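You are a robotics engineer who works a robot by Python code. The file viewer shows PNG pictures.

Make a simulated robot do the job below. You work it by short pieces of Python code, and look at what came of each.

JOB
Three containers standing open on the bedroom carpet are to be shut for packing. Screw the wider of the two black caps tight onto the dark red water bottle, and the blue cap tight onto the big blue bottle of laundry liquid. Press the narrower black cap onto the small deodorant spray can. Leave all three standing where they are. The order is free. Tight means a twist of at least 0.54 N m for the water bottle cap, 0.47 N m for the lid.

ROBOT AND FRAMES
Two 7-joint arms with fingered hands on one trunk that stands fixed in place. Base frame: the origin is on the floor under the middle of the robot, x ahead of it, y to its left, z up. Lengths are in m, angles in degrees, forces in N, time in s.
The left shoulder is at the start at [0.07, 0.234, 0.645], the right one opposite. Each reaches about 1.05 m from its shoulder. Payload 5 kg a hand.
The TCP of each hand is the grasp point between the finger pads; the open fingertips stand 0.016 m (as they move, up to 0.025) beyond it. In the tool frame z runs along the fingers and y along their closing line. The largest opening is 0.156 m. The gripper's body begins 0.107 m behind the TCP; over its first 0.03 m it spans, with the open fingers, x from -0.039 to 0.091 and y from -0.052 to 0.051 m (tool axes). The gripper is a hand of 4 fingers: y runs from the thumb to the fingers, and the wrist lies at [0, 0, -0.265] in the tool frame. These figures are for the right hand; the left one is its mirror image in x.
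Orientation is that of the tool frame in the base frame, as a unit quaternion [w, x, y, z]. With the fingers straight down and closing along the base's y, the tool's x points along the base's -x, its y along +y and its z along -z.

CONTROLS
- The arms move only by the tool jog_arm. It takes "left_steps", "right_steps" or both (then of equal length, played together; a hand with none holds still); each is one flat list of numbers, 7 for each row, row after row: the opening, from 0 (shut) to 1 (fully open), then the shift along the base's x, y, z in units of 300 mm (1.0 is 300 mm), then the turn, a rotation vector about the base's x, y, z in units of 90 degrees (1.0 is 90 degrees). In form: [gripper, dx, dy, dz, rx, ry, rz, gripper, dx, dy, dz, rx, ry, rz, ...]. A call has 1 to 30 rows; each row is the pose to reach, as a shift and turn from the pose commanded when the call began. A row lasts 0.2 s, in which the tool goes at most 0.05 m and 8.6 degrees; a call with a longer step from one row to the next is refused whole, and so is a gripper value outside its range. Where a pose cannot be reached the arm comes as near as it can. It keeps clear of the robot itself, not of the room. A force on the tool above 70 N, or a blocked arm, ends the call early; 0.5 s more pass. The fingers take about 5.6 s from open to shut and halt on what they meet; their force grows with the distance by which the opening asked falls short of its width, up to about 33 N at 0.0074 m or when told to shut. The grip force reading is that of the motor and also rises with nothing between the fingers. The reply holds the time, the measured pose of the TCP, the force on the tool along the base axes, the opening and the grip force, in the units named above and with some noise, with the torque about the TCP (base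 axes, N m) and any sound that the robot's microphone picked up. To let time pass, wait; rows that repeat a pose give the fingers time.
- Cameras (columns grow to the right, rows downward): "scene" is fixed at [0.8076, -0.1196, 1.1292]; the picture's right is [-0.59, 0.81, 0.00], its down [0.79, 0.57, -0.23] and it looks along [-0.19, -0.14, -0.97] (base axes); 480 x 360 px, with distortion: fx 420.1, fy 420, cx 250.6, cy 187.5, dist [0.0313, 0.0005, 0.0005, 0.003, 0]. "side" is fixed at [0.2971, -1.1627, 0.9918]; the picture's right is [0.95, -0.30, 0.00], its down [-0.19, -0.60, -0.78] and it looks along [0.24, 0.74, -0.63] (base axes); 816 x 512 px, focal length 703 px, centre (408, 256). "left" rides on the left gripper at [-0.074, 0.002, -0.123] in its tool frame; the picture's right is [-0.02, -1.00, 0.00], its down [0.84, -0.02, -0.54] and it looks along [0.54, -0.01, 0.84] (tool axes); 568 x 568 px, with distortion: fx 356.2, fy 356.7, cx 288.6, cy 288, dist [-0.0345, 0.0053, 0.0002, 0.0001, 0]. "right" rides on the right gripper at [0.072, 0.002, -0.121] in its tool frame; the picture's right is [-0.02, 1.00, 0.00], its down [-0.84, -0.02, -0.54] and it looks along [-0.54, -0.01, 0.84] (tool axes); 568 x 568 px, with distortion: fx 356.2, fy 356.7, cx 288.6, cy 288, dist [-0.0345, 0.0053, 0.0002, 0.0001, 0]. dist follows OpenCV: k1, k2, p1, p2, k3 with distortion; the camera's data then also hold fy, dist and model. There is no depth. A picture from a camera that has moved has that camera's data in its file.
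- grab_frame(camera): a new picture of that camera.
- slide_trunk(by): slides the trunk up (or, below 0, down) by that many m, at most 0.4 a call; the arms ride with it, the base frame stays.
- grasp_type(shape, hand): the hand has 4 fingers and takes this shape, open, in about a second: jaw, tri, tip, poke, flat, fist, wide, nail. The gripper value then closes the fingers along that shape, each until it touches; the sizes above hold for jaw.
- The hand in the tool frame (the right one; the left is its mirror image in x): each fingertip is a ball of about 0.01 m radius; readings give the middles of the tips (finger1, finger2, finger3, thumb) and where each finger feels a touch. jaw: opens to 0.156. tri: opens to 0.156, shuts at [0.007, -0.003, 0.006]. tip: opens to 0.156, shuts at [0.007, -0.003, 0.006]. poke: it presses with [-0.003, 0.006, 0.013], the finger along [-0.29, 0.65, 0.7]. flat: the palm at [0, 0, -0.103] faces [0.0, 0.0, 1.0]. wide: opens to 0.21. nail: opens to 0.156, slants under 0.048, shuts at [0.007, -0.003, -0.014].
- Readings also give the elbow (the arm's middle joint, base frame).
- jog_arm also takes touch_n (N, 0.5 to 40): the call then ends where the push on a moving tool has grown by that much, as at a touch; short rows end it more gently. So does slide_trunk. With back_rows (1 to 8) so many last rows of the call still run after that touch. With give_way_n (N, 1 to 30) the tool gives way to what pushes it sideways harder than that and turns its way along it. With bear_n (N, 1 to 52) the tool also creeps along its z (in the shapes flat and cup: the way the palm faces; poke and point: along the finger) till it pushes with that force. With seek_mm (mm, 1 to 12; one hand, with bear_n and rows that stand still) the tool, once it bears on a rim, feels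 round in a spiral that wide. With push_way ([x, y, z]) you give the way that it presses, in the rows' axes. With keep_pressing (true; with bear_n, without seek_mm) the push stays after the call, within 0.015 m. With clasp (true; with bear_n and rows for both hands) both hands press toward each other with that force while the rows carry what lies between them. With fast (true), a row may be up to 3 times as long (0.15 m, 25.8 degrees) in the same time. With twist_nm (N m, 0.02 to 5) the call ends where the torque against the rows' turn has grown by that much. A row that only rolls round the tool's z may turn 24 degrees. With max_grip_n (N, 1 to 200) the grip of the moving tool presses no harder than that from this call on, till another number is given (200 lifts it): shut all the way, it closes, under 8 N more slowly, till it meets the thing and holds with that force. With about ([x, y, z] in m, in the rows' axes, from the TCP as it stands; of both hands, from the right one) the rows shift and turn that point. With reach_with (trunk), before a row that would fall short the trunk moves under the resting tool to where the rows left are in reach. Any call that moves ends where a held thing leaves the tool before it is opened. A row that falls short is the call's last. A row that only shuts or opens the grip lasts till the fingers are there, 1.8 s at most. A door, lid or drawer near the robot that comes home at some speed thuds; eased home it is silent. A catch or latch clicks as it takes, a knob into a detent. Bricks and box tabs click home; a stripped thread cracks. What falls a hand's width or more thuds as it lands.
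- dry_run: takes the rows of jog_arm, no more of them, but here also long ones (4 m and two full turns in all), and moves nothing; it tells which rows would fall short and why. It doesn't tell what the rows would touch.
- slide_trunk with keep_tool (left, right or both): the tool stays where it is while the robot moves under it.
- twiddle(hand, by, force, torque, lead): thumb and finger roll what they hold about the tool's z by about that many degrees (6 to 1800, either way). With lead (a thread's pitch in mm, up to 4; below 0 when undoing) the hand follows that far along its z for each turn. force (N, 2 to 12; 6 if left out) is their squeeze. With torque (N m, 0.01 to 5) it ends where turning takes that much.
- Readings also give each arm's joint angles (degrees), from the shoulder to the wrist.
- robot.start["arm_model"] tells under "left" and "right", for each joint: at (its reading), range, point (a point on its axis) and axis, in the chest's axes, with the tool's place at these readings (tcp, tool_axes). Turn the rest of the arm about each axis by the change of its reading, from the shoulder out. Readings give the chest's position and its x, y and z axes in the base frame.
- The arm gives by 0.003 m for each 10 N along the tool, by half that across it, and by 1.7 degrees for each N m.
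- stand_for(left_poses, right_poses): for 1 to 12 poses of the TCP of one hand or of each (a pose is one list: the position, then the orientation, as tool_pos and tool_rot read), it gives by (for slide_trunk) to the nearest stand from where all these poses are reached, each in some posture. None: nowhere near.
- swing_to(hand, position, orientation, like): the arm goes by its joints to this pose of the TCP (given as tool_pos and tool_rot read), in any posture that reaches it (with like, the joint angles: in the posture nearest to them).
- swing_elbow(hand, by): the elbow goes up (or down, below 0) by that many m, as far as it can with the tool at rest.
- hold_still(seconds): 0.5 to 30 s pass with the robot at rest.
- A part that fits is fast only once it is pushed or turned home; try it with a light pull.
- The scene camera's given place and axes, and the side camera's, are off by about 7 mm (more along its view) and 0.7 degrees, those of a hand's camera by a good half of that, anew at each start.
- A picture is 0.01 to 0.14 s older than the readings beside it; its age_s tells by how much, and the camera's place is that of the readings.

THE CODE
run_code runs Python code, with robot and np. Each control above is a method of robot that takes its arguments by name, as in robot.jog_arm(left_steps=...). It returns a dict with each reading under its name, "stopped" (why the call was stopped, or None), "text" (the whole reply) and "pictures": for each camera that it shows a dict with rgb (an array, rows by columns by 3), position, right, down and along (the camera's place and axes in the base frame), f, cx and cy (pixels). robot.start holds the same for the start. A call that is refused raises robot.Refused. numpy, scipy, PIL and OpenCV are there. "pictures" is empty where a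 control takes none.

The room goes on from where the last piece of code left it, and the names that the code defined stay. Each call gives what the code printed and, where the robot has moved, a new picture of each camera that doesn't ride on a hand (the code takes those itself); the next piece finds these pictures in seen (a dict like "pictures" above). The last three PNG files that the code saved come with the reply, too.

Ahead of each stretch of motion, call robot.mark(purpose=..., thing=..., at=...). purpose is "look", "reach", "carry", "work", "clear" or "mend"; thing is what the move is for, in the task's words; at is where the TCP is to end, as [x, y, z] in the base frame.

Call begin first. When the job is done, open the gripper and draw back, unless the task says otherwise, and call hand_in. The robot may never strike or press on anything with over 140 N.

Request:
begin()

```text
The code runs in /workdir/runs/start0.
clock: 0.0
left_tool_pos: [0.607, 0.0106, 0.5055]
left_tool_rot: [0.0, 0.0, 1.0, 0.001]
left_ft_force: [0.3, 0.1, -0.5]
left_wrist_torque: [0.0, 0.0, 0.01]
left_width: 0.1558
left_grasp_force: 0.0
left_shape: jaw
left_fingertips: [[-0.0228, 0.0876, 0.0067], [0.0217, 0.0873, 0.0061], [0.022, -0.088, 0.0057], [-0.0222, -0.0881, 0.006]]
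left_joint angles: [98.2, 27.8, -85.1, 81.1, -84.1, 99.7, -35.8]
left_elbow: [0.392, 0.3697, 0.6956]
right_tool_pos: [0.5771, -0.4626, 0.4579]
right_tool_rot: [0.0, 0.0, 1.0, 0.0]
right_ft_force: [-0.7, 0.1, -0.4]
right_wrist_torque: [0.01, -0.01, 0.03]
right_width: 0.1559
right_grasp_force: 0.1
right_shape: jaw
right_fingertips: [[0.0222, 0.0871, 0.0066], [-0.0222, 0.0871, 0.0063], [-0.0217, -0.0868, 0.0056], [0.0217, -0.087, 0.0062]]
right_joint angles: [54.9, 73.1, -37.5, 88.6, -100.6, 108.1, 99.3]
right_elbow: [0.1832, -0.5656, 0.5953]
trunk travel left (down, up): [-0.031, 0.909]
chest position: [0.0, -0.0006, 0.6459]
chest axes: [[1.0, 0.0004, -0.0002], [-0.0004, 1.0, 0.0002], [0.0002, -0.0002, 1.0]]
at 0 s; pictures: scene, side
```

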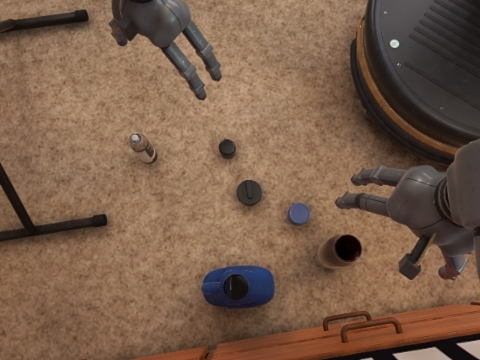

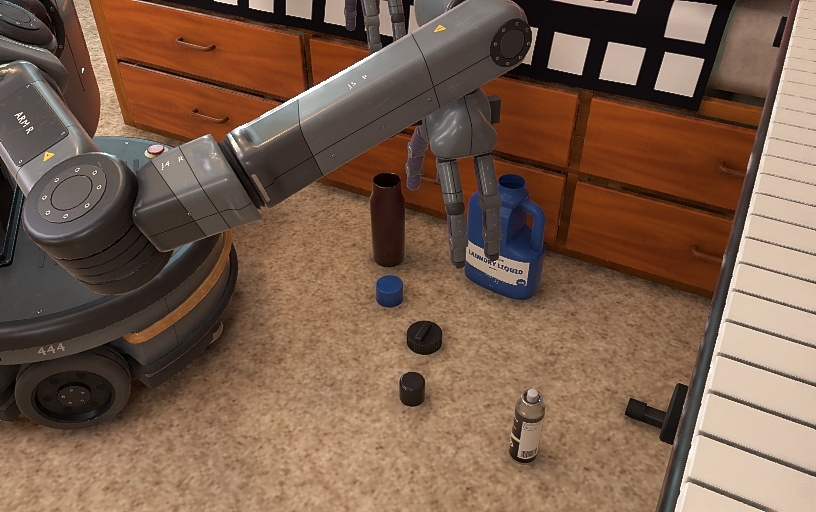

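```python
from PIL import Image
import cv2, json
S=robot.start
print(S.keys())
for k,v in S['pictures'].items():
    print(k,{a:(b if a!='rgb' else b.shape) for a,b in v.items()})
print(S['arm_model'])
def save(rgb,name,crop=None,scale=1):
    im=Image.fromarray(np.asarray(rgb).astype(np.uint8))
    if crop: im=im.crop(crop)
    im=im.resize((int(im.width*scale),int(im.height*scale)),Image.BICUBIC)
    im.save(name)
save(S['pictures']['scene']['rgb'],'a.png',(100,110,400,330),4)
L=robot.grab_frame(camera='left'); R=robot.grab_frame(camera='right')
print(L.keys())
save(np.hstack([L['pictures']['left']['rgb'],R['pictures']['right']['rgb']]),'b.png')
save(S['pictures']['side']['rgb'],'c.png',(340,150,580,480),4)
for k,v in L['pictures'].items():
    print(k,{a:(b if a!='rgb' else b.shape) for a,b in v.items()})
```

```text
dict_keys(['stopped', 'text', 'clock', 'left_tool_pos', 'left_tool_rot', 'left_ft_force', 'left_wrist_torque', 'left_width', 'left_grasp_force', 'left_shape', 'left_fingertips', 'left_joint angles', 'left_elbow', 'right_tool_pos', 'right_tool_rot', 'right_ft_force', 'right_wrist_torque', 'right_width', 'right_grasp_force', 'right_shape', 'right_fingertips', 'right_joint angles', 'right_elbow', 'trunk travel left (down, up)', 'chest position', 'chest axes', 'pictures', 'arm_model'])
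scene {'position': array([ 0.8076, -0.1196,  1.1292]), 'right': array([-0.5851,  0.811 ,  0.    ]), 'down': array([ 0.7889,  0.5692, -0.2317]), 'along': array([-0.1879, -0.1356, -0.9728]), 'f': 420.1, 'cx': 250.6, 'cy': 187.5, 'fy': 420.0, 'dist': array([0.0313, 0.0005, 0.0005, 0.003 , 0.    ]), 'model': 'radial', 'age_s': 0.034, 'rgb': (360, 480, 3)}
right {'position': array([ 0.5028, -0.4601,  0.5783]), 'right': array([0.0253, 0.9997, 0.0012]), 'down': array([ 0.8389, -0.0219,  0.5438]), 'along': array([ 0.5436, -0.0127, -0.8392]), 'f': 356.2, 'cx': 288.6, 'cy': 288.0, 'fy': 356.7, 'dist': array([-0.0345,  0.0053,  0.0002,  0.0001,  0.    ]), 'model': 'radial', 'age_s': 0.054, 'rgb': (568, 568, 3)}
left {'position': array([0.6819, 0.013 , 0.6279]), 'right': array([ 0.026 , -0.9997, -0.0017]), 'down': array([-0.8385, -0.0227,  0.5444]), 'along': array([-0.5442, -0.0127, -0.8389]), 'f': 356.2, 'cx': 288.6, 'cy': 288.0, 'fy': 356.7, 'dist': array([-0.0345,  0.0053,  0.0002,  0.0001,  0.    ]), 'model': 'radial', 'age_s': 0.052, 'rgb': (568, 568, 3)}
side {'position': array([ 0.2971, -1.1627,  0.9918]), 'right': array([ 0.9529, -0.3034,  0.    ]), 'down': array([-0.1912, -0.6003, -0.7766]), 'along': array([ 0.2357,  0.74  , -0.63  ]), 'f': 703.4, 'cx': 408.0, 'cy': 256.0, 'age_s': 0.047, 'rgb': (512, 816, 3)}
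{'left': {'at': [98.24, 27.8, -85.12, 81.12, -84.07, 99.71, -35.85], 'range': [[-66.0, 170.0], [-23.0, 147.0], [-147.0, 147.0], [2.0, 144.0], [-164.0, 164.0], [-115.0, 115.0], [-172.0, 172.0]], 'point': [[0.0699, 0.1571, 0.0001], [0.0699, 0.2337, 0.0001], [0.1622, 0.2829, 0.0134], [0.3922, 0.3686, 0.0496], [0.4964, 0.2802, 0.0757], [0.6074, 0.0109, 0.1243], [0.6074, 0.0109, 0.0693]], 'axis': [[0.0, -1.0, 0.0002], [-0.1434, 0.0002, 0.9897], [-0.8755, -0.4664, -0.1268], [0.1822, -0.0755, -0.9804], [-0.5774, 0.7988, -0.1688], [0.8104, 0.5859, 0.0001], [-0.0002, 0.0001, 1.0]], 'slides': [False, False, False, False, False, False, False], 'tcp': [0.6074, 0.0109, -0.1404], 'tool_axes': [[-1.0, -0.0003, -0.0002], [-0.0003, 1.0, -0.0001], [0.0002, -0.0001, -1.0]]}, 'right': {'at': [54.93, 73.14, -37.46, 88.61, -100.56, 108.12, 99.25], 'range': [[-66.0, 170.0], [-23.0, 147.0], [-147.0, 147.0], [2.0, 144.0], [-164.0, 164.0], [-115.0, 115.0], [-172.0, 172.0]], 'point': [[0.0699, -0.1569, 0.0001], [0.0699, -0.2335, 0.0001], [0.0949, -0.3344, -0.0174], [0.1839, -0.564, -0.048], [0.3178, -0.5748, -0.0117], [0.5764, -0.4638, 0.0777], [0.5764, -0.4638, 0.0227]], 'axis': [[0.0, -1.0, 0.0002], [-0.5745, -0.0001, -0.8185], [0.2374, -0.957, -0.1665], [-0.2723, -0.2301, 0.9343], [0.9379, 0.1533, 0.3111], [-0.1612, 0.9869, -0.0002], [0.0002, -0.0002, -1.0]], 'slides': [False, False, False, False, False, False, False], 'tcp': [0.5764, -0.4639, -0.1869], 'tool_axes': [[-1.0, -0.0004, -0.0002], [-0.0004, 1.0, -0.0002], [0.0002, -0.0002, -1.0]]}}
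dict_keys(['stopped', 'text', 'taken', 'pictures'])
left {'position': array([0.6819, 0.013 , 0.6279]), 'right': array([ 0.026 , -0.9997, -0.0017]), 'down': array([-0.8385, -0.0227,  0.5444]), 'along': array([-0.5442, -0.0127, -0.8389]), 'f': 356.2, 'cx': 288.6, 'cy': 288.0, 'fy': 356.7, 'dist': array([-0.0345,  0.0053,  0.0002,  0.0001,  0.    ]), 'model': 'radial', 'age_s': 0.052, 'rgb': (568, 568, 3)}
at 0 s; pictures: a.png, b.png, c.png
```

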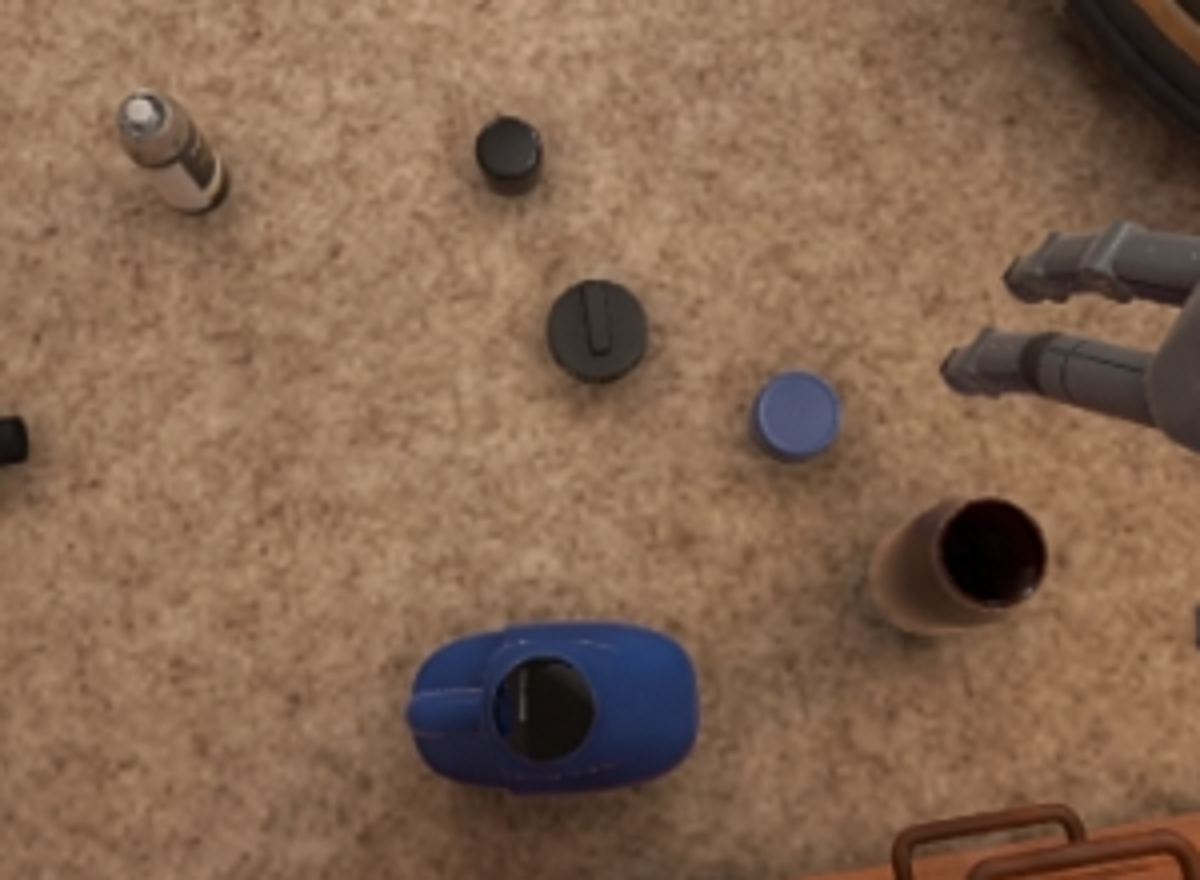

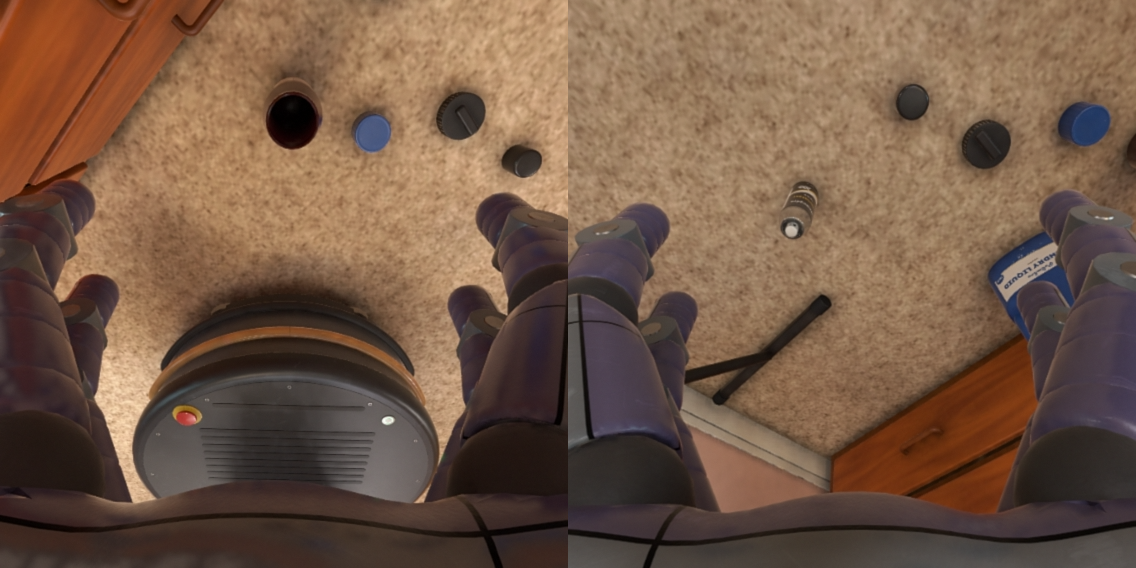

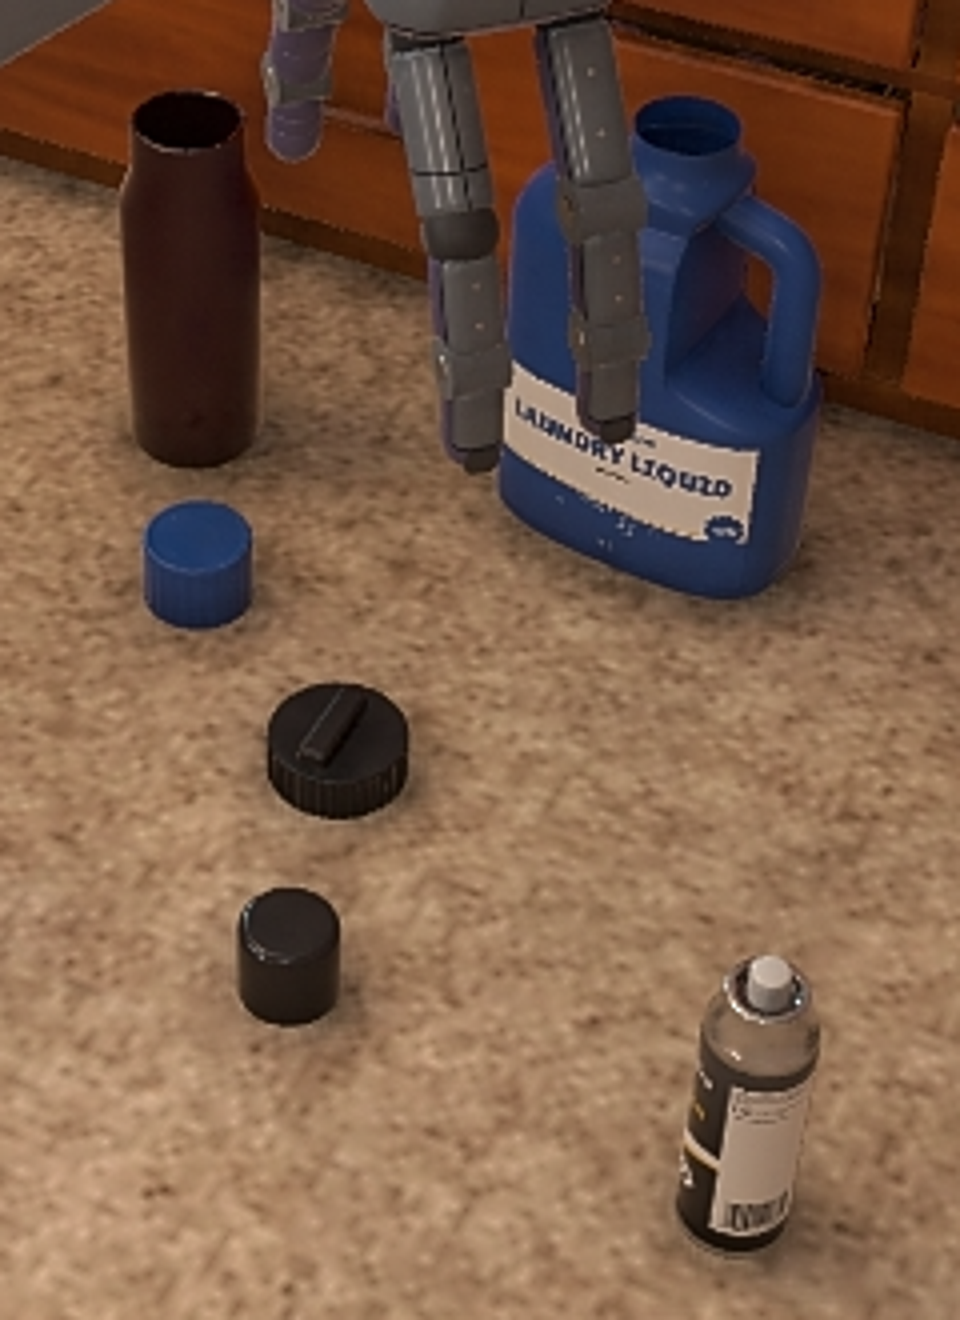

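```python
P0=dict(S['pictures'])
def avg(cam,n=6):
    ims=[robot.grab_frame(camera=cam)['pictures'][cam] for i in range(n)]
    p=dict(ims[-1]); p['rgb']=np.mean([np.asarray(i['rgb'],float) for i in ims],0)
    return p
for c in ['left','right','scene','side']: P0[c]=avg(c)
def gam(rgb,g=0.6): return 255*(np.asarray(rgb,float)/255)**g
save(gam(P0['left']['rgb']),'a.png',(250,60,560,200),5)
save(gam(P0['right']['rgb']),'b.png',(190,70,568,260),4)
save(gam(P0['scene']['rgb']),'c.png',None,3)
```

```text
at 0 s; pictures: a.png, b.png, c.png
```

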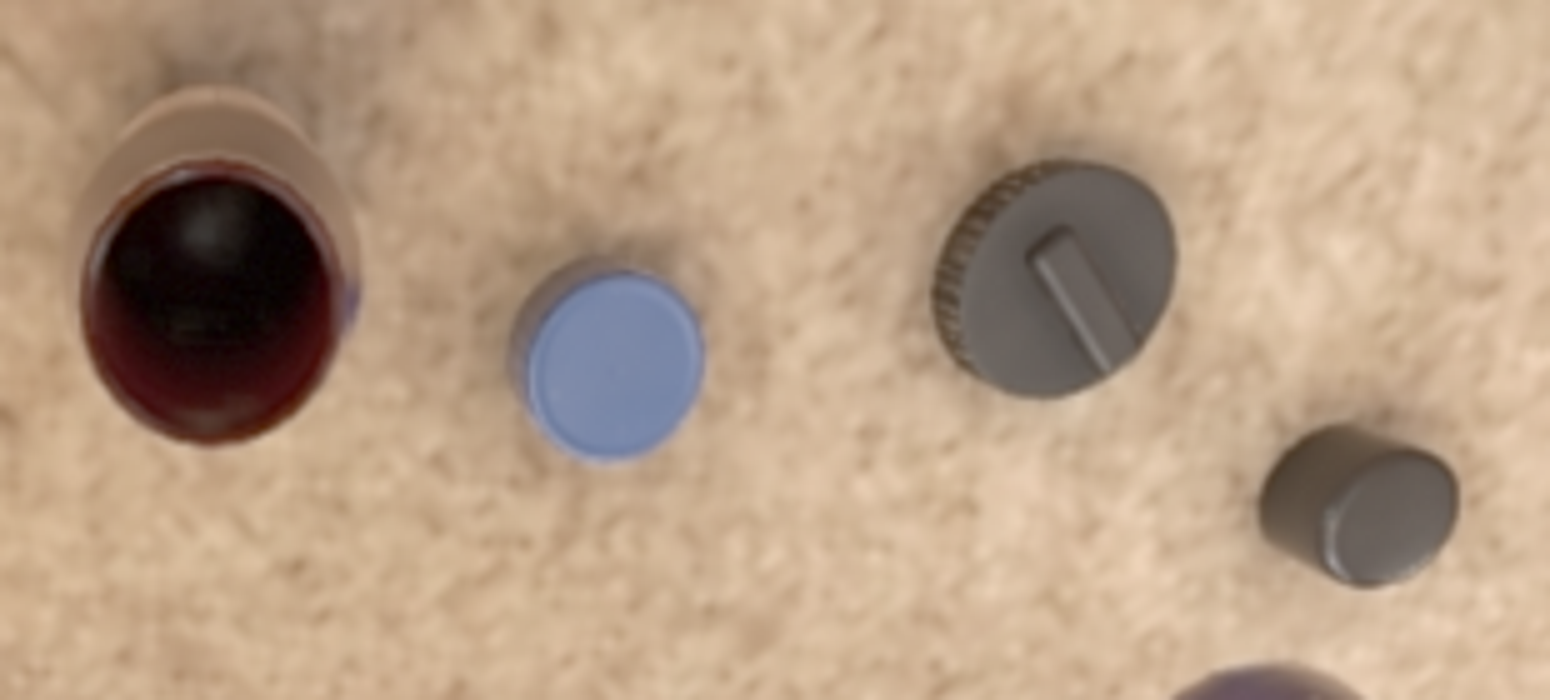

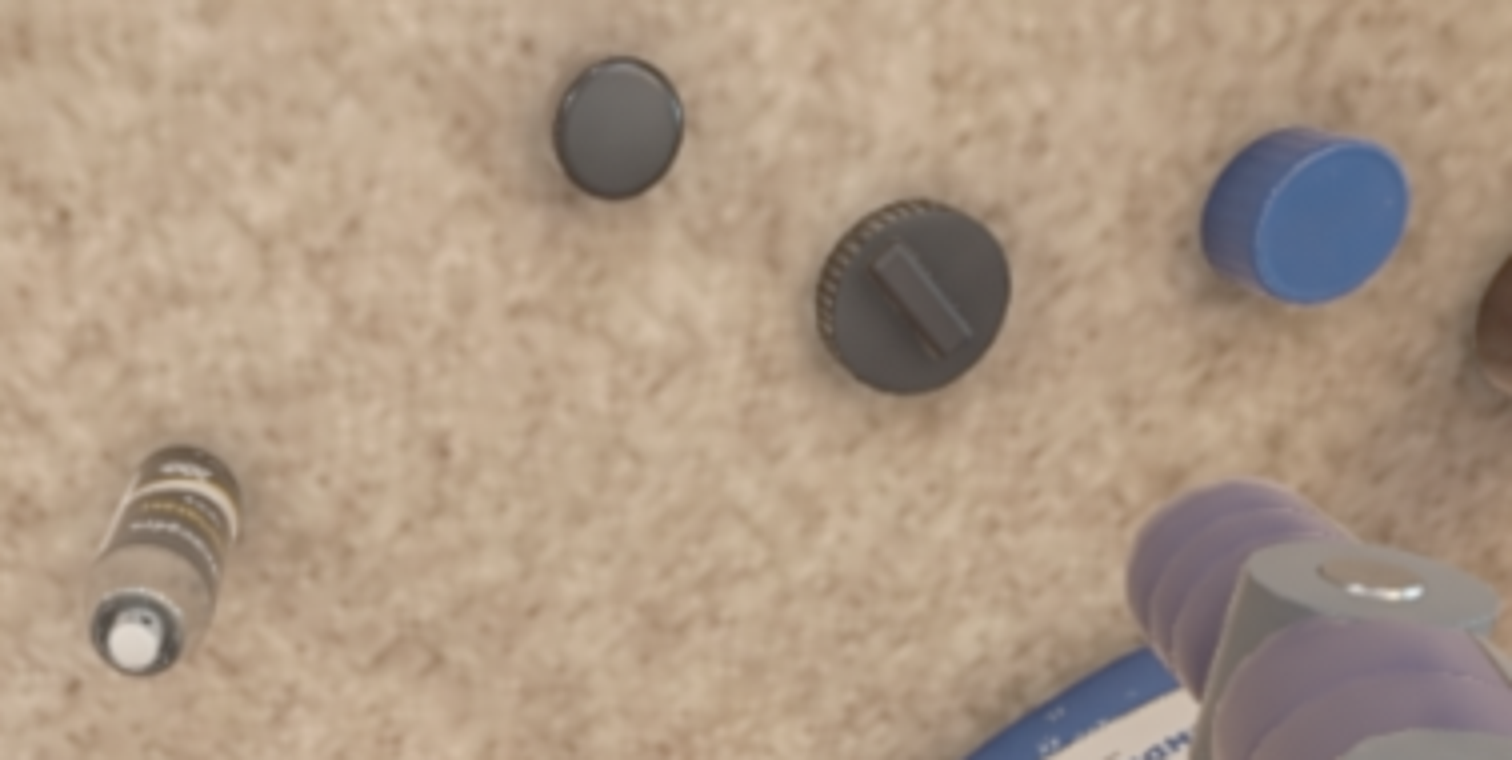

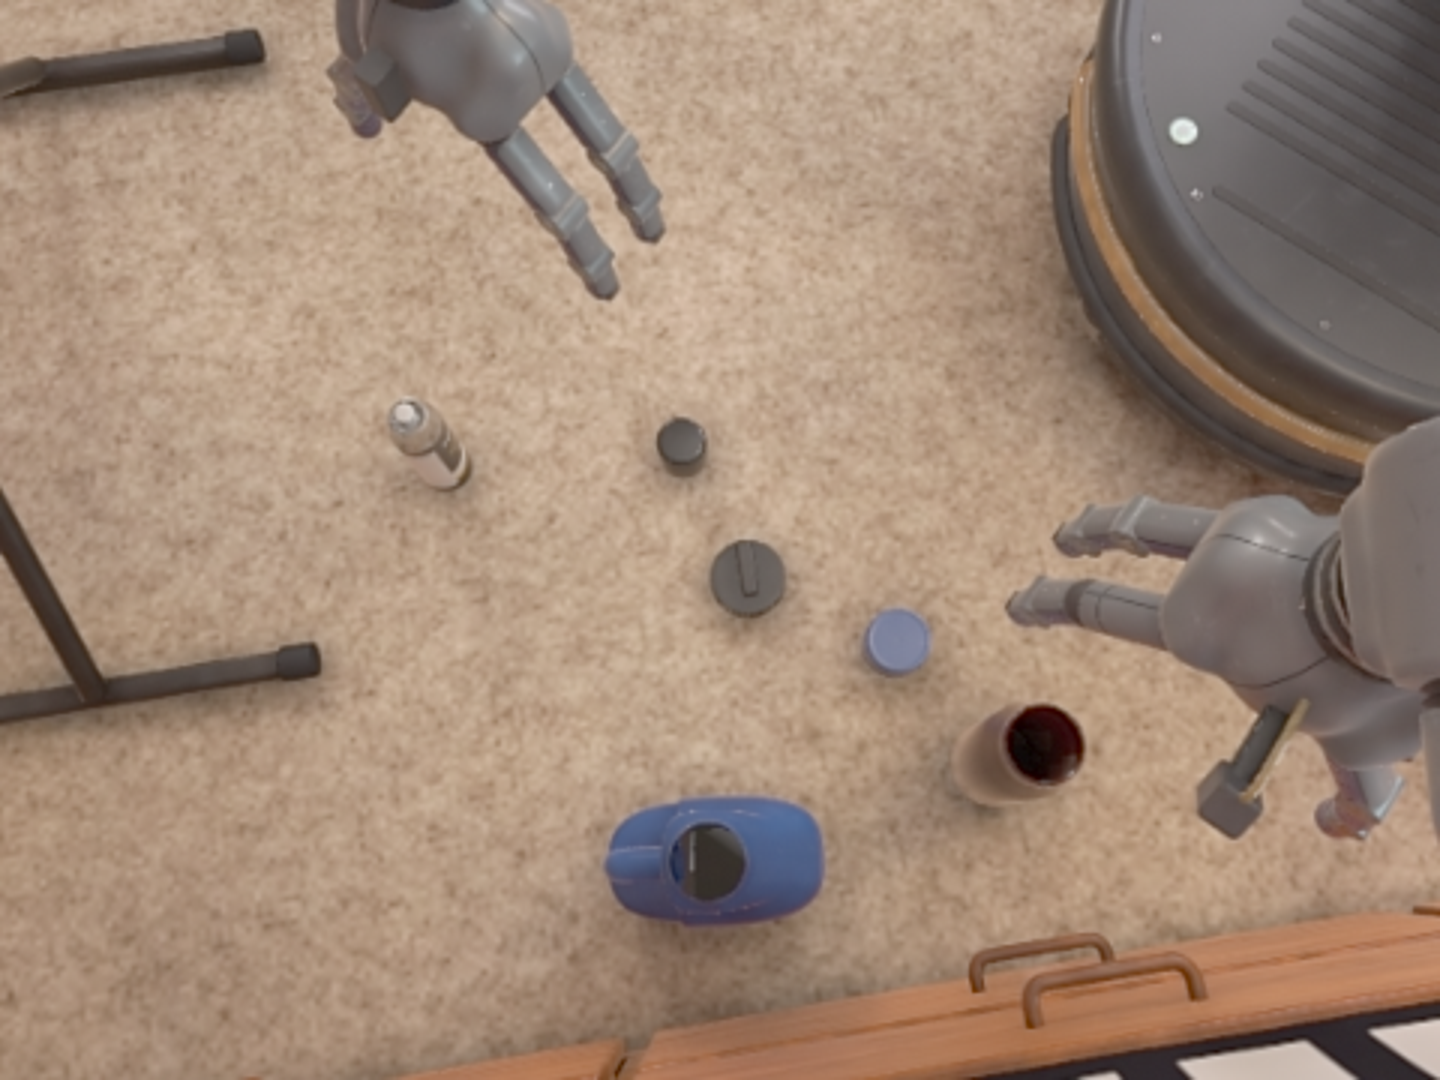

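```python
from scipy.spatial.transform import Rotation as Rot
from scipy.optimize import least_squares
np.set_printoptions(precision=4,suppress=True,linewidth=160)
def camR(p):
    M=np.array([p['right'],p['down'],p['along']],float).T
    u,s,vt=np.linalg.svd(M); return u@vt
def K(p): return np.array([[p['f'],0,p['cx']],[0,p.get('fy',p['f']),p['cy']],[0,0,1.]])
def D(p): return np.array(p.get('dist',np.zeros(5)),float)
def proj(p,X):
    X=np.atleast_2d(X).astype(float)
    Xc=(X-p['position'])@camR(p)
    x=Xc[:,0]/Xc[:,2]; y=Xc[:,1]/Xc[:,2]
    k1,k2,p1,p2,k3=D(p); r2=x*x+y*y; g=1+k1*r2+k2*r2**2+k3*r2**3
    xd=x*g+2*p1*x*y+p2*(r2+2*x*x); yd=y*g+p1*(r2+2*y*y)+2*p2*x*y
    k=K(p); return np.c_[k[0,0]*xd+k[0,2],k[1,1]*yd+k[1,2]]
def rays(p,uv):
    uv=np.atleast_2d(uv).astype(float)
    n=cv2.undistortPointsIter(uv.reshape(-1,1,2),K(p),D(p),None,None,(3,40,1e-10)).reshape(-1,2)
    d=np.c_[n,np.ones(len(n))]@camR(p).T
    return d/np.linalg.norm(d,axis=1)[:,None]
def onz(p,uv,z):
    d=rays(p,uv); t=(z-p['position'][2])/d[:,2]; return p['position']+d*t[:,None]
def tri(obs):
    A=np.zeros((3,3));b=np.zeros(3)
    for p,uv in obs:
        d=rays(p,uv)[0]; M=np.eye(3)-np.outer(d,d); A+=M; b+=M@p['position']
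    X=np.linalg.solve(A,b)
    return X,[np.round(proj(p,X)[0]-uv,1) for p,uv in obs]
def un(x,y,crop,s): return np.array([crop[0]+x/s-0.5,crop[1]+y/s-0.5])
sc=lambda x,y:un(x,y,(100,110),4); sd=lambda x,y:un(x,y,(340,150),4); lf=lambda x,y:un(x,y,(250,60),5); rt=lambda x,y:un(x,y,(190,70),4)
obs={'blue':dict(scene=sc(798,413),side=sd(198,538),left=lf(615,367),right=rt(1332,220)),
'wide':dict(scene=sc(597,328),side=sd(338,731),left=lf(1068,281),right=rt(922,301)),
'narrow':dict(scene=sc(509,148),side=sd(289,927),left=lf(1391,517),right=rt(619,128)),
'red':dict(scene=sc(993,552),side=sd(188,121),left=lf(212,302)),
'jug':dict(scene=sc(543,708),side=sd(688,126)),
'noz':dict(scene=sc(141,110),side=sd(771,970),right=rt(133,646))}
for k,o in obs.items(): print(k,*tri([(P0[c],uv) for c,uv in o.items()]))
def ortho(p,x0=0.25,x1=1.05,y0=-0.8,y1=0.3,res=0.001,z=0):
    xs=np.arange(x0,x1,res); ys=np.arange(y0,y1,res)
    XX,YY=np.meshgrid(xs,ys,indexing='ij')
    X=np.c_[XX.ravel(),YY.ravel(),np.full(XX.size,z)]
    uv=proj(p,X); bad=((X-p['position'])@camR(p))[:,2]<0.02
    uv[bad]=-10
    uv=uv.astype(np.float32).reshape(XX.shape+(2,))
    return cv2.remap(np.asarray(p['rgb'],np.float32),uv[...,0],uv[...,1],cv2.INTER_CUBIC).clip(0,255)
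O={c:ortho(P0[c]) for c in P0}
save(np.vstack([np.hstack([O['scene'],O['side']]),np.hstack([O['left'],O['right']])]),'a.png',None,0.7)
```

```text
blue [ 0.5851 -0.1247  0.0395] [array([-0.3,  3. ]), array([-0.8,  2.1]), array([3.9, 2.8]), array([ 4.4, -0.3])]
wide [ 0.6132 -0.2653  0.028 ] [array([0.2, 3. ]), array([-0.9,  1.8]), array([4.3, 2.9]), array([ 2.3, -0.1])]
narrow [ 0.5502 -0.3846  0.0429] [array([0.2, 3.4]), array([-0.9,  1.1]), array([4.2, 2.4]), array([ 0.9, -1.9])]
red [0.6215 0.0047 0.2098] [array([-0.2,  3.3]), array([-0.6, -0. ]), array([3.6, 5. ])]
jug [ 0.8253 -0.1469  0.2603] [array([-0.7,  0.4]), array([-0.9, -0.1])]
noz [ 0.6856 -0.5533  0.1616] [array([0.7, 1.6]), array([-2. , -0.9]), array([-4.4,  0.7])]
at 0 s; pictures: a.png
```

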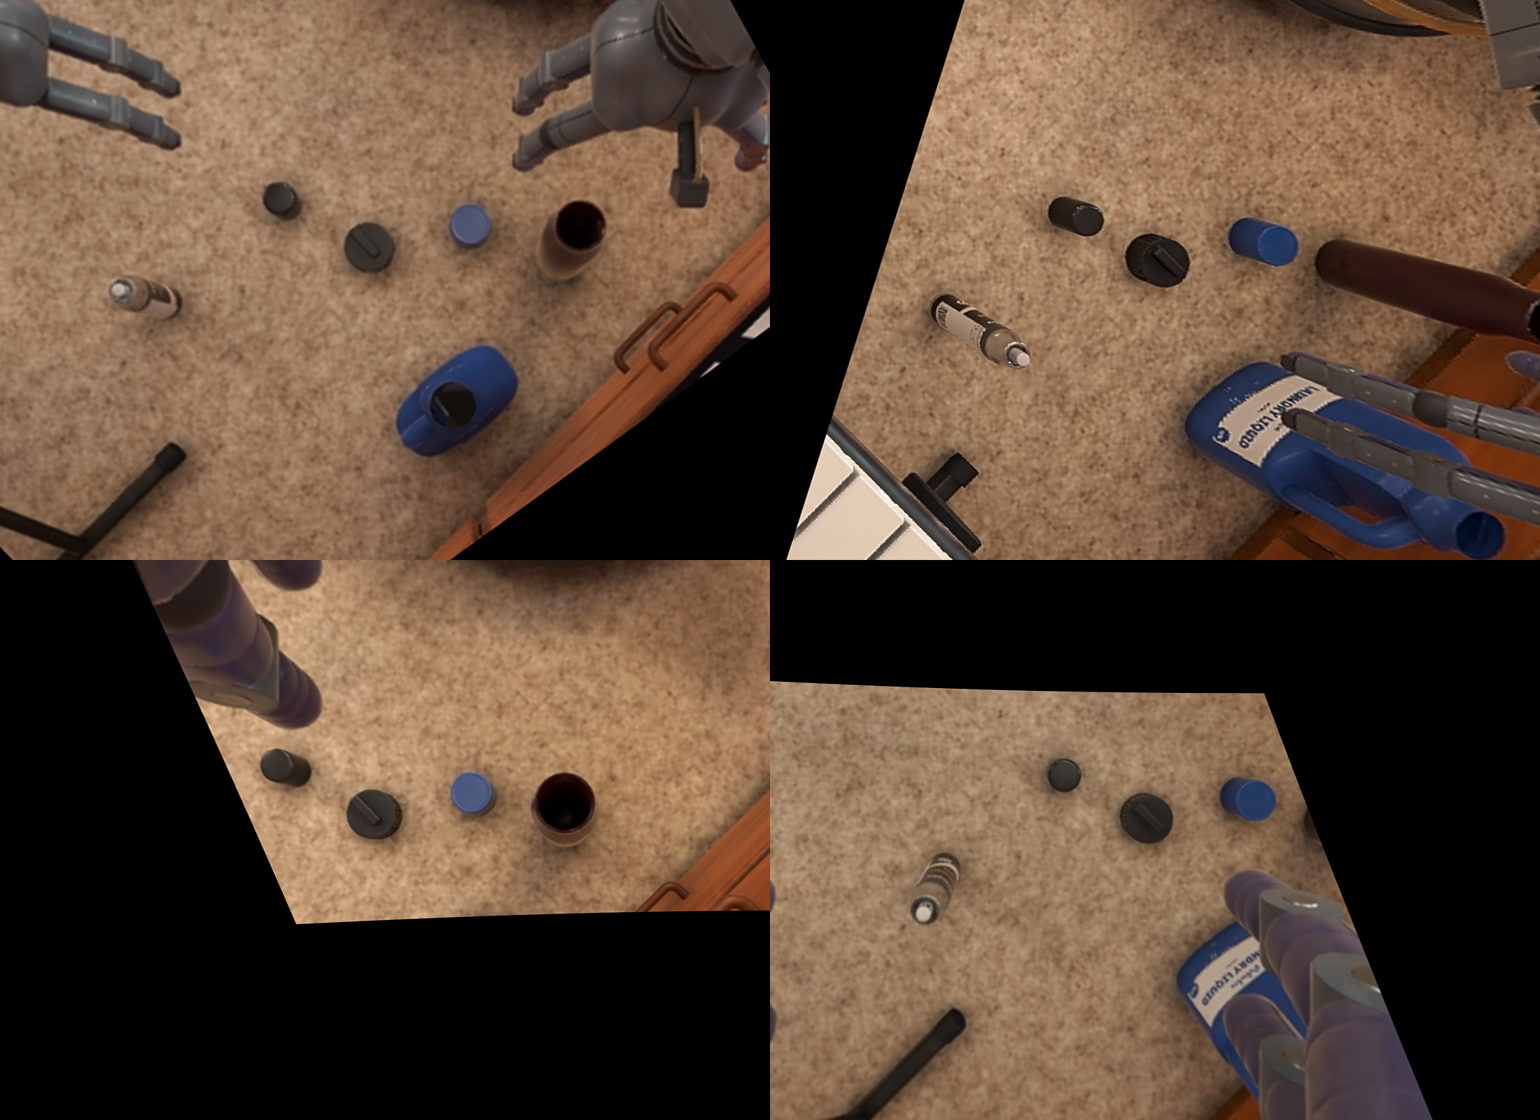

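```python
CAMS=['scene','side','left','right']
cal={c:np.zeros(6) for c in CAMS}; zfloor=0.0
for c in CAMS: P0[c]['cam']=c
def corr(p,cl=None):
    v=(cl or cal)[p['cam']]; R0=camR(p); R1=R0@Rot.from_rotvec(v[:3]).as_matrix()
    q=dict(p); q['position']=np.array(p['position'])+R0@v[3:]; q['right'],q['down'],q['along']=R1.T
    return q
X0,X1,Y0,Y1,RES=0.2,1.15,-0.9,0.4,0.001
def prep(p):
    o=ortho(corr(p),X0,X1,Y0,Y1,RES,zfloor)
    g=np.log(o.mean(2)+5)
    hp=cv2.GaussianBlur(g,(0,0),2.0)-cv2.GaussianBlur(g,(0,0),9)
    b=cv2.GaussianBlur(o,(0,0),2); r,gg,bb=b[...,0],b[...,1],b[...,2]
    m=(r>70)&(gg/(r+1)>0.66)&(gg/(r+1)<0.86)&(bb/(gg+1)>0.6)&(bb/(gg+1)<0.86)
    return hp.astype(np.float32),m
def match(pa,pb,half=24,srch=22,step=36,thr=0.6):
    A,ma=prep(pa);B,mb=prep(pb); out=[]
    for i in range(half+srch,A.shape[0]-half-srch,step):
        for j in range(half+srch,A.shape[1]-half-srch,step):
            if ma[i-half:i+half+1,j-half:j+half+1].mean()<0.99: continue
            if mb[i-half:i+half+1,j-half:j+half+1].mean()<0.99: continue
            r=cv2.matchTemplate(B[i-half-srch:i+half+srch+1,j-half-srch:j+half+srch+1],A[i-half:i+half+1,j-half:j+half+1],cv2.TM_CCOEFF_NORMED)
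            a,b=np.unravel_index(r.argmax(),r.shape)
            if r[a,b]<thr or a in(0,2*srch) or b in (0,2*srch): continue
            da=0.5*(r[a-1,b]-r[a+1,b])/(r[a-1,b]-2*r[a,b]+r[a+1,b]); db=0.5*(r[a,b-1]-r[a,b+1])/(r[a,b-1]-2*r[a,b]+r[a,b+1])
            out.append([X0+i*RES,Y0+j*RES,X0+(i+a+da-srch)*RES,Y0+(j+b+db-srch)*RES,r[a,b]])
    out=np.array(out)
    if len(out)==0: return None
    ua=proj(corr(pa),np.c_[out[:,:2],np.full(len(out),zfloor)]); ub=proj(corr(pb),np.c_[out[:,2:4],np.full(len(out),zfloor)])
    print(pa['cam'],pb['cam'],len(out),'med shift',np.median(out[:,2:4]-out[:,:2],0),'ncc',np.median(out[:,4]).round(2))
    return (pa,pb,ua,ub)
M=[]
import itertools
for a,b in itertools.combinations(CAMS,2):
    m=match(P0[a],P0[b])
    if m: M.append(m)
PTS=[[(P0[c],uv) for c,uv in o.items()] for o in obs.values()]
KNOWN=[]  # (pic, X, uv, sigma)
def solve(verbose=True):
    global cal,zfloor,COV
    def unp(x): return {c:x[6*i:6*i+6] for i,c in enumerate(CAMS)},x[24]
    def res(x,parts=False):
        cl,zf=unp(x); r=[]
        for pa,pb,ua,ub in M:
            d=(onz(corr(pa,cl),ua,zf)-onz(corr(pb,cl),ub,zf))[:,:2]
            r.append(d.ravel()/0.001*min(1,np.sqrt(40/len(d))))
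        for o in PTS:
            oo=[(corr(p,cl),uv) for p,uv in o]; X,_=tri(oo)
            r.append(np.concatenate([proj(p,X)[0]-uv for p,uv in oo])/0.6)
        for p,X,uv,s in KNOWN: r.append((proj(corr(p,cl),X)[0]-uv)/s)
        for c in CAMS:
            k=1 if c in('scene','side') else 0.55
            r.append(cl[c][:3]/np.radians(0.45*k)); r.append(cl[c][3:]/(np.array([0.004,0.004,0.007])*k))
        r.append(np.array([zf/0.005]))
        return r if parts else np.concatenate(r)
    x0=np.r_[np.concatenate([cal[c] for c in CAMS]),zfloor]
    s=least_squares(res,x0,loss='soft_l1',f_scale=1.5,x_scale=0.005)
    cal,zfloor=unp(s.x); COV=np.linalg.inv(s.jac.T@s.jac); sg=np.sqrt(np.diag(COV))
    if verbose:
        for i,c in enumerate(CAMS): print(c,np.degrees(cal[c][:3]).round(2),(cal[c][3:]*1000).round(1),'+-',np.degrees(sg[6*i:6*i+3]).round(2),(sg[6*i+3:6*i+6]*1000).round(1))
        print('zf',zfloor,sg[24]); print([float(np.sqrt(np.mean(q**2)).round(2)) for q in res(s.x,True)])
solve()
for k,o in obs.items(): print(k,*tri([(corr(P0[c]),uv) for c,uv in o.items()]))
```

```text
scene side 240 med shift [0.011  0.0118] ncc 0.98
scene left 110 med shift [0.0117 0.011 ] ncc 0.98
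scene right 237 med shift [0.0057 0.0093] ncc 0.98
side left 148 med shift [ 0.0005 -0.0014] ncc 0.98
side right 137 med shift [-0.0051 -0.0055] ncc 0.97
left right 30 med shift [ 0.001  -0.0083] ncc 0.98
scene [-0.58  0.09  0.17] [ 0.9  4.2 11. ] +- [0.09 0.09 0.15] [2.2 2.3 3.7]
side [-0.21 -0.05  0.16] [1.1 0.7 5.7] +- [0.04 0.12 0.1 ] [2.8 2.2 5.2]
left [ 0.16 -0.15 -0.28] [ 1.1  1.2 -1. ] +- [0.09 0.11 0.13] [2.  2.  2.2]
right [-0.03  0.17  0.34] [ 0.2  0.6 -6.1] +- [0.06 0.11 0.13] [1.7 1.7 2.2]
zf -0.006102883766614946 0.0032204942607539306
[0.05, 1.01, 0.81, 0.1, 0.13, 1.57, 0.82, 0.97, 0.73, 0.69, 0.11, 0.34, 0.78, 1.09, 0.34, 0.51, 0.83, 0.44, 0.89, 0.93, 1.22]
blue [ 0.5881 -0.1185  0.0314] [array([0.2, 0.1]), array([-0.2,  0.1]), array([-0. ,  0.7]), array([-0.5,  1.1])]
wide [ 0.6164 -0.26    0.0188] [array([0.1, 0.2]), array([0. , 0.3]), array([-0.2,  1.1]), array([-0.2,  1.1])]
narrow [ 0.5527 -0.3802  0.0332] [array([-0.2,  0.1]), array([0. , 0.1]), array([-0.5,  0.8]), array([0. , 0.7])]
red [0.6246 0.0094 0.1986] [array([-0.2,  0.4]), array([ 0., -0.]), array([0.1, 0.9])]
jug [ 0.8313 -0.139   0.2461] [array([-0.1,  0. ]), array([-0.1, -0. ])]
noz [ 0.6906 -0.5493  0.1469] [array([-0.3,  0. ]), array([-0.3,  0. ]), array([ 0.2, -0.1])]
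at 0 s; pictures: none, as the robot has not moved
```

```python
def prune(th=0.0015):
    global M
    N=[]
    for pa,pb,ua,ub in M:
        d=np.linalg.norm((onz(corr(pa),ua,zfloor)-onz(corr(pb),ub,zfloor))[:,:2],axis=1); k=d<th
        if k.sum()>3: N.append((pa,pb,ua[k],ub[k]))
    M=N
prune()
ZS=0.0007
def solve(verbose=True):
    global cal,zfloor,COV
    def unp(x): return {c:x[6*i:6*i+6] for i,c in enumerate(CAMS)},x[24]
    def res(x,parts=False):
        cl,zf=unp(x); r=[]
        for pa,pb,ua,ub in M:
            d=(onz(corr(pa,cl),ua,zf)-onz(corr(pb,cl),ub,zf))[:,:2]
            r.append(d.ravel()/0.001*min(1,np.sqrt(20/len(d))))
        for p,X,uv,s in KNOWN: r.append((proj(corr(p,cl),X)[0]-uv)/s)
        for c in CAMS:
            k=1 if c in('scene','side') else 0.55
            r.append(cl[c][:3]/np.radians(0.45*k)); r.append(cl[c][3:]/(np.array([0.004,0.004,0.007])*k))
        r.append(np.array([zf/ZS]))
        return r if parts else np.concatenate(r)
    x0=np.r_[np.concatenate([cal[c] for c in CAMS]),zfloor]
    s=least_squares(res,x0,x_scale=0.005)
    cal,zfloor=unp(s.x); COV=np.linalg.inv(s.jac.T@s.jac); sg=np.sqrt(np.diag(COV))
    if verbose:
        for i,c in enumerate(CAMS): print(c,np.degrees(cal[c][:3]).round(2),(cal[c][3:]*1000).round(1),'+-',np.degrees(sg[6*i:6*i+3]).round(2),(sg[6*i+3:6*i+6]*1000).round(1))
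        print('zf',zfloor,sg[24]); print([float(np.sqrt(np.mean(q**2)).round(2)) for q in res(s.x,True)])
solve()
for k,o in obs.items(): print(k,*tri([(corr(P0[c]),uv) for c,uv in o.items()]))
def Rq(q): return Rot.from_quat([q[1],q[2],q[3],q[0]])
def qR(R): x,y,z,w=R.as_quat(); return [float(w),float(x),float(y),float(z)]
def tipsW(st,h): return Rq(st[h+'_tool_rot']).apply(np.array(st[h+'_fingertips']))+st[h+'_tool_pos']
def ball(p,C,r):
    d=C-p['position']; d/=np.linalg.norm(d); a=np.cross(d,[0.3,0.5,0.8]); a/=np.linalg.norm(a); b=np.cross(d,a); t=np.linspace(0,2*np.pi,40)
    return C+r*(np.outer(np.cos(t),a)+np.outer(np.sin(t),b))
def circ(c,r,n=60):
    t=np.linspace(0,2*np.pi,n); return np.array(c)+r*np.c_[np.cos(t),np.sin(t),0*t]
def overlay(p,curves,crop=None,s=3,g=0.6):
    q=corr(p); im=Image.fromarray(gam(p['rgb'],g).astype(np.uint8)); crop=crop or (0,0,im.width,im.height)
    im=im.crop(crop); im=np.array(im.resize((int(im.width*s),int(im.height*s)),Image.BICUBIC))
    for C in curves:
        uv=(proj(q,C)+0.5-np.array(crop[:2]))*s-0.5
        for u in uv:
            if np.all(np.abs(u)<1e4): cv2.circle(im,(int(round(u[0])),int(round(u[1]))),1,(0,255,0),-1)
    return im
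T=np.vstack([tipsW(S,'left'),tipsW(S,'right')])
save(overlay(P0['scene'],[ball(corr(P0['scene']),t,0.01) for t in T]),'a.png')
save(np.hstack([overlay(P0[h],[ball(corr(P0[h]),t,0.01) for t in tipsW(S,h)],s=1.5) for h in('left','right')]),'b.png')
save(overlay(P0['side'],[ball(corr(P0['side']),t,0.01) for t in T],s=2),'c.png')
DOWN=Rq([0,0,1,0])
def yawR(y): return Rot.from_euler('z',y,degrees=True)*DOWN
for z in (0.24,0.26,0.30):
    print(z,robot.stand_for(right_poses=[[0.831,-0.139,z]+qR(yawR(0))])['text'])
    print(z,robot.stand_for(left_poses=[[0.831,-0.139,z]+qR(yawR(0))])['text'])
```

```text
scene [-0.58  0.07  0.14] [ 0.9  2.3 11.4] +- [0.11 0.12 0.13] [2.5 2.4 3.1]
side [-0.21 -0.03  0.13] [ 0.6 -2.4  8.6] +- [0.05 0.11 0.09] [2.6 1.6 3.8]
left [ 0.06 -0.07 -0.24] [ 2.1  1.8 -2.6] +- [0.11 0.12 0.12] [1.8 1.7 2. ]
right [-0.06  0.17  0.32] [ 0.6  2.1 -8.3] +- [0.08 0.12 0.12] [1.7 1.6 1.7]
zf -0.0003943460534841861 0.0006856062774014156
[0.03, 0.12, 0.06, 0.08, 0.05, 0.19, 0.77, 1.0, 0.32, 0.79, 0.6, 0.82, 0.86, 1.38, 0.56]
blue [ 0.5879 -0.1199  0.0368] [array([0.2, 0.1]), array([-0.2,  0.2]), array([0. , 0.8]), array([-0.5,  1.1])]
wide [ 0.6161 -0.2606  0.0243] [array([0.1, 0.2]), array([0. , 0.3]), array([-0.2,  1.2]), array([-0.2,  1.1])]
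narrow [ 0.5527 -0.3802  0.0387] [array([-0.2,  0.1]), array([0. , 0.1]), array([-0.6,  0.9]), array([0. , 0.7])]
red [0.6242 0.0075 0.203 ] [array([-0.2,  0.5]), array([ 0.1, -0. ]), array([0.2, 1.2])]
jug [ 0.8297 -0.1401  0.2505] [array([-0.1,  0. ]), array([-0.1, -0. ])]
noz [ 0.6899 -0.5484  0.1518] [array([-0.3,  0. ]), array([-0.3,  0. ]), array([ 0.2, -0.1])]
0.24 by: None
0.24 by: None
0.26 by: None
0.26 by: None
0.3 by: None
0.3 by: None
at 0 s; pictures: scene, side, a.png, b.png, c.png
```

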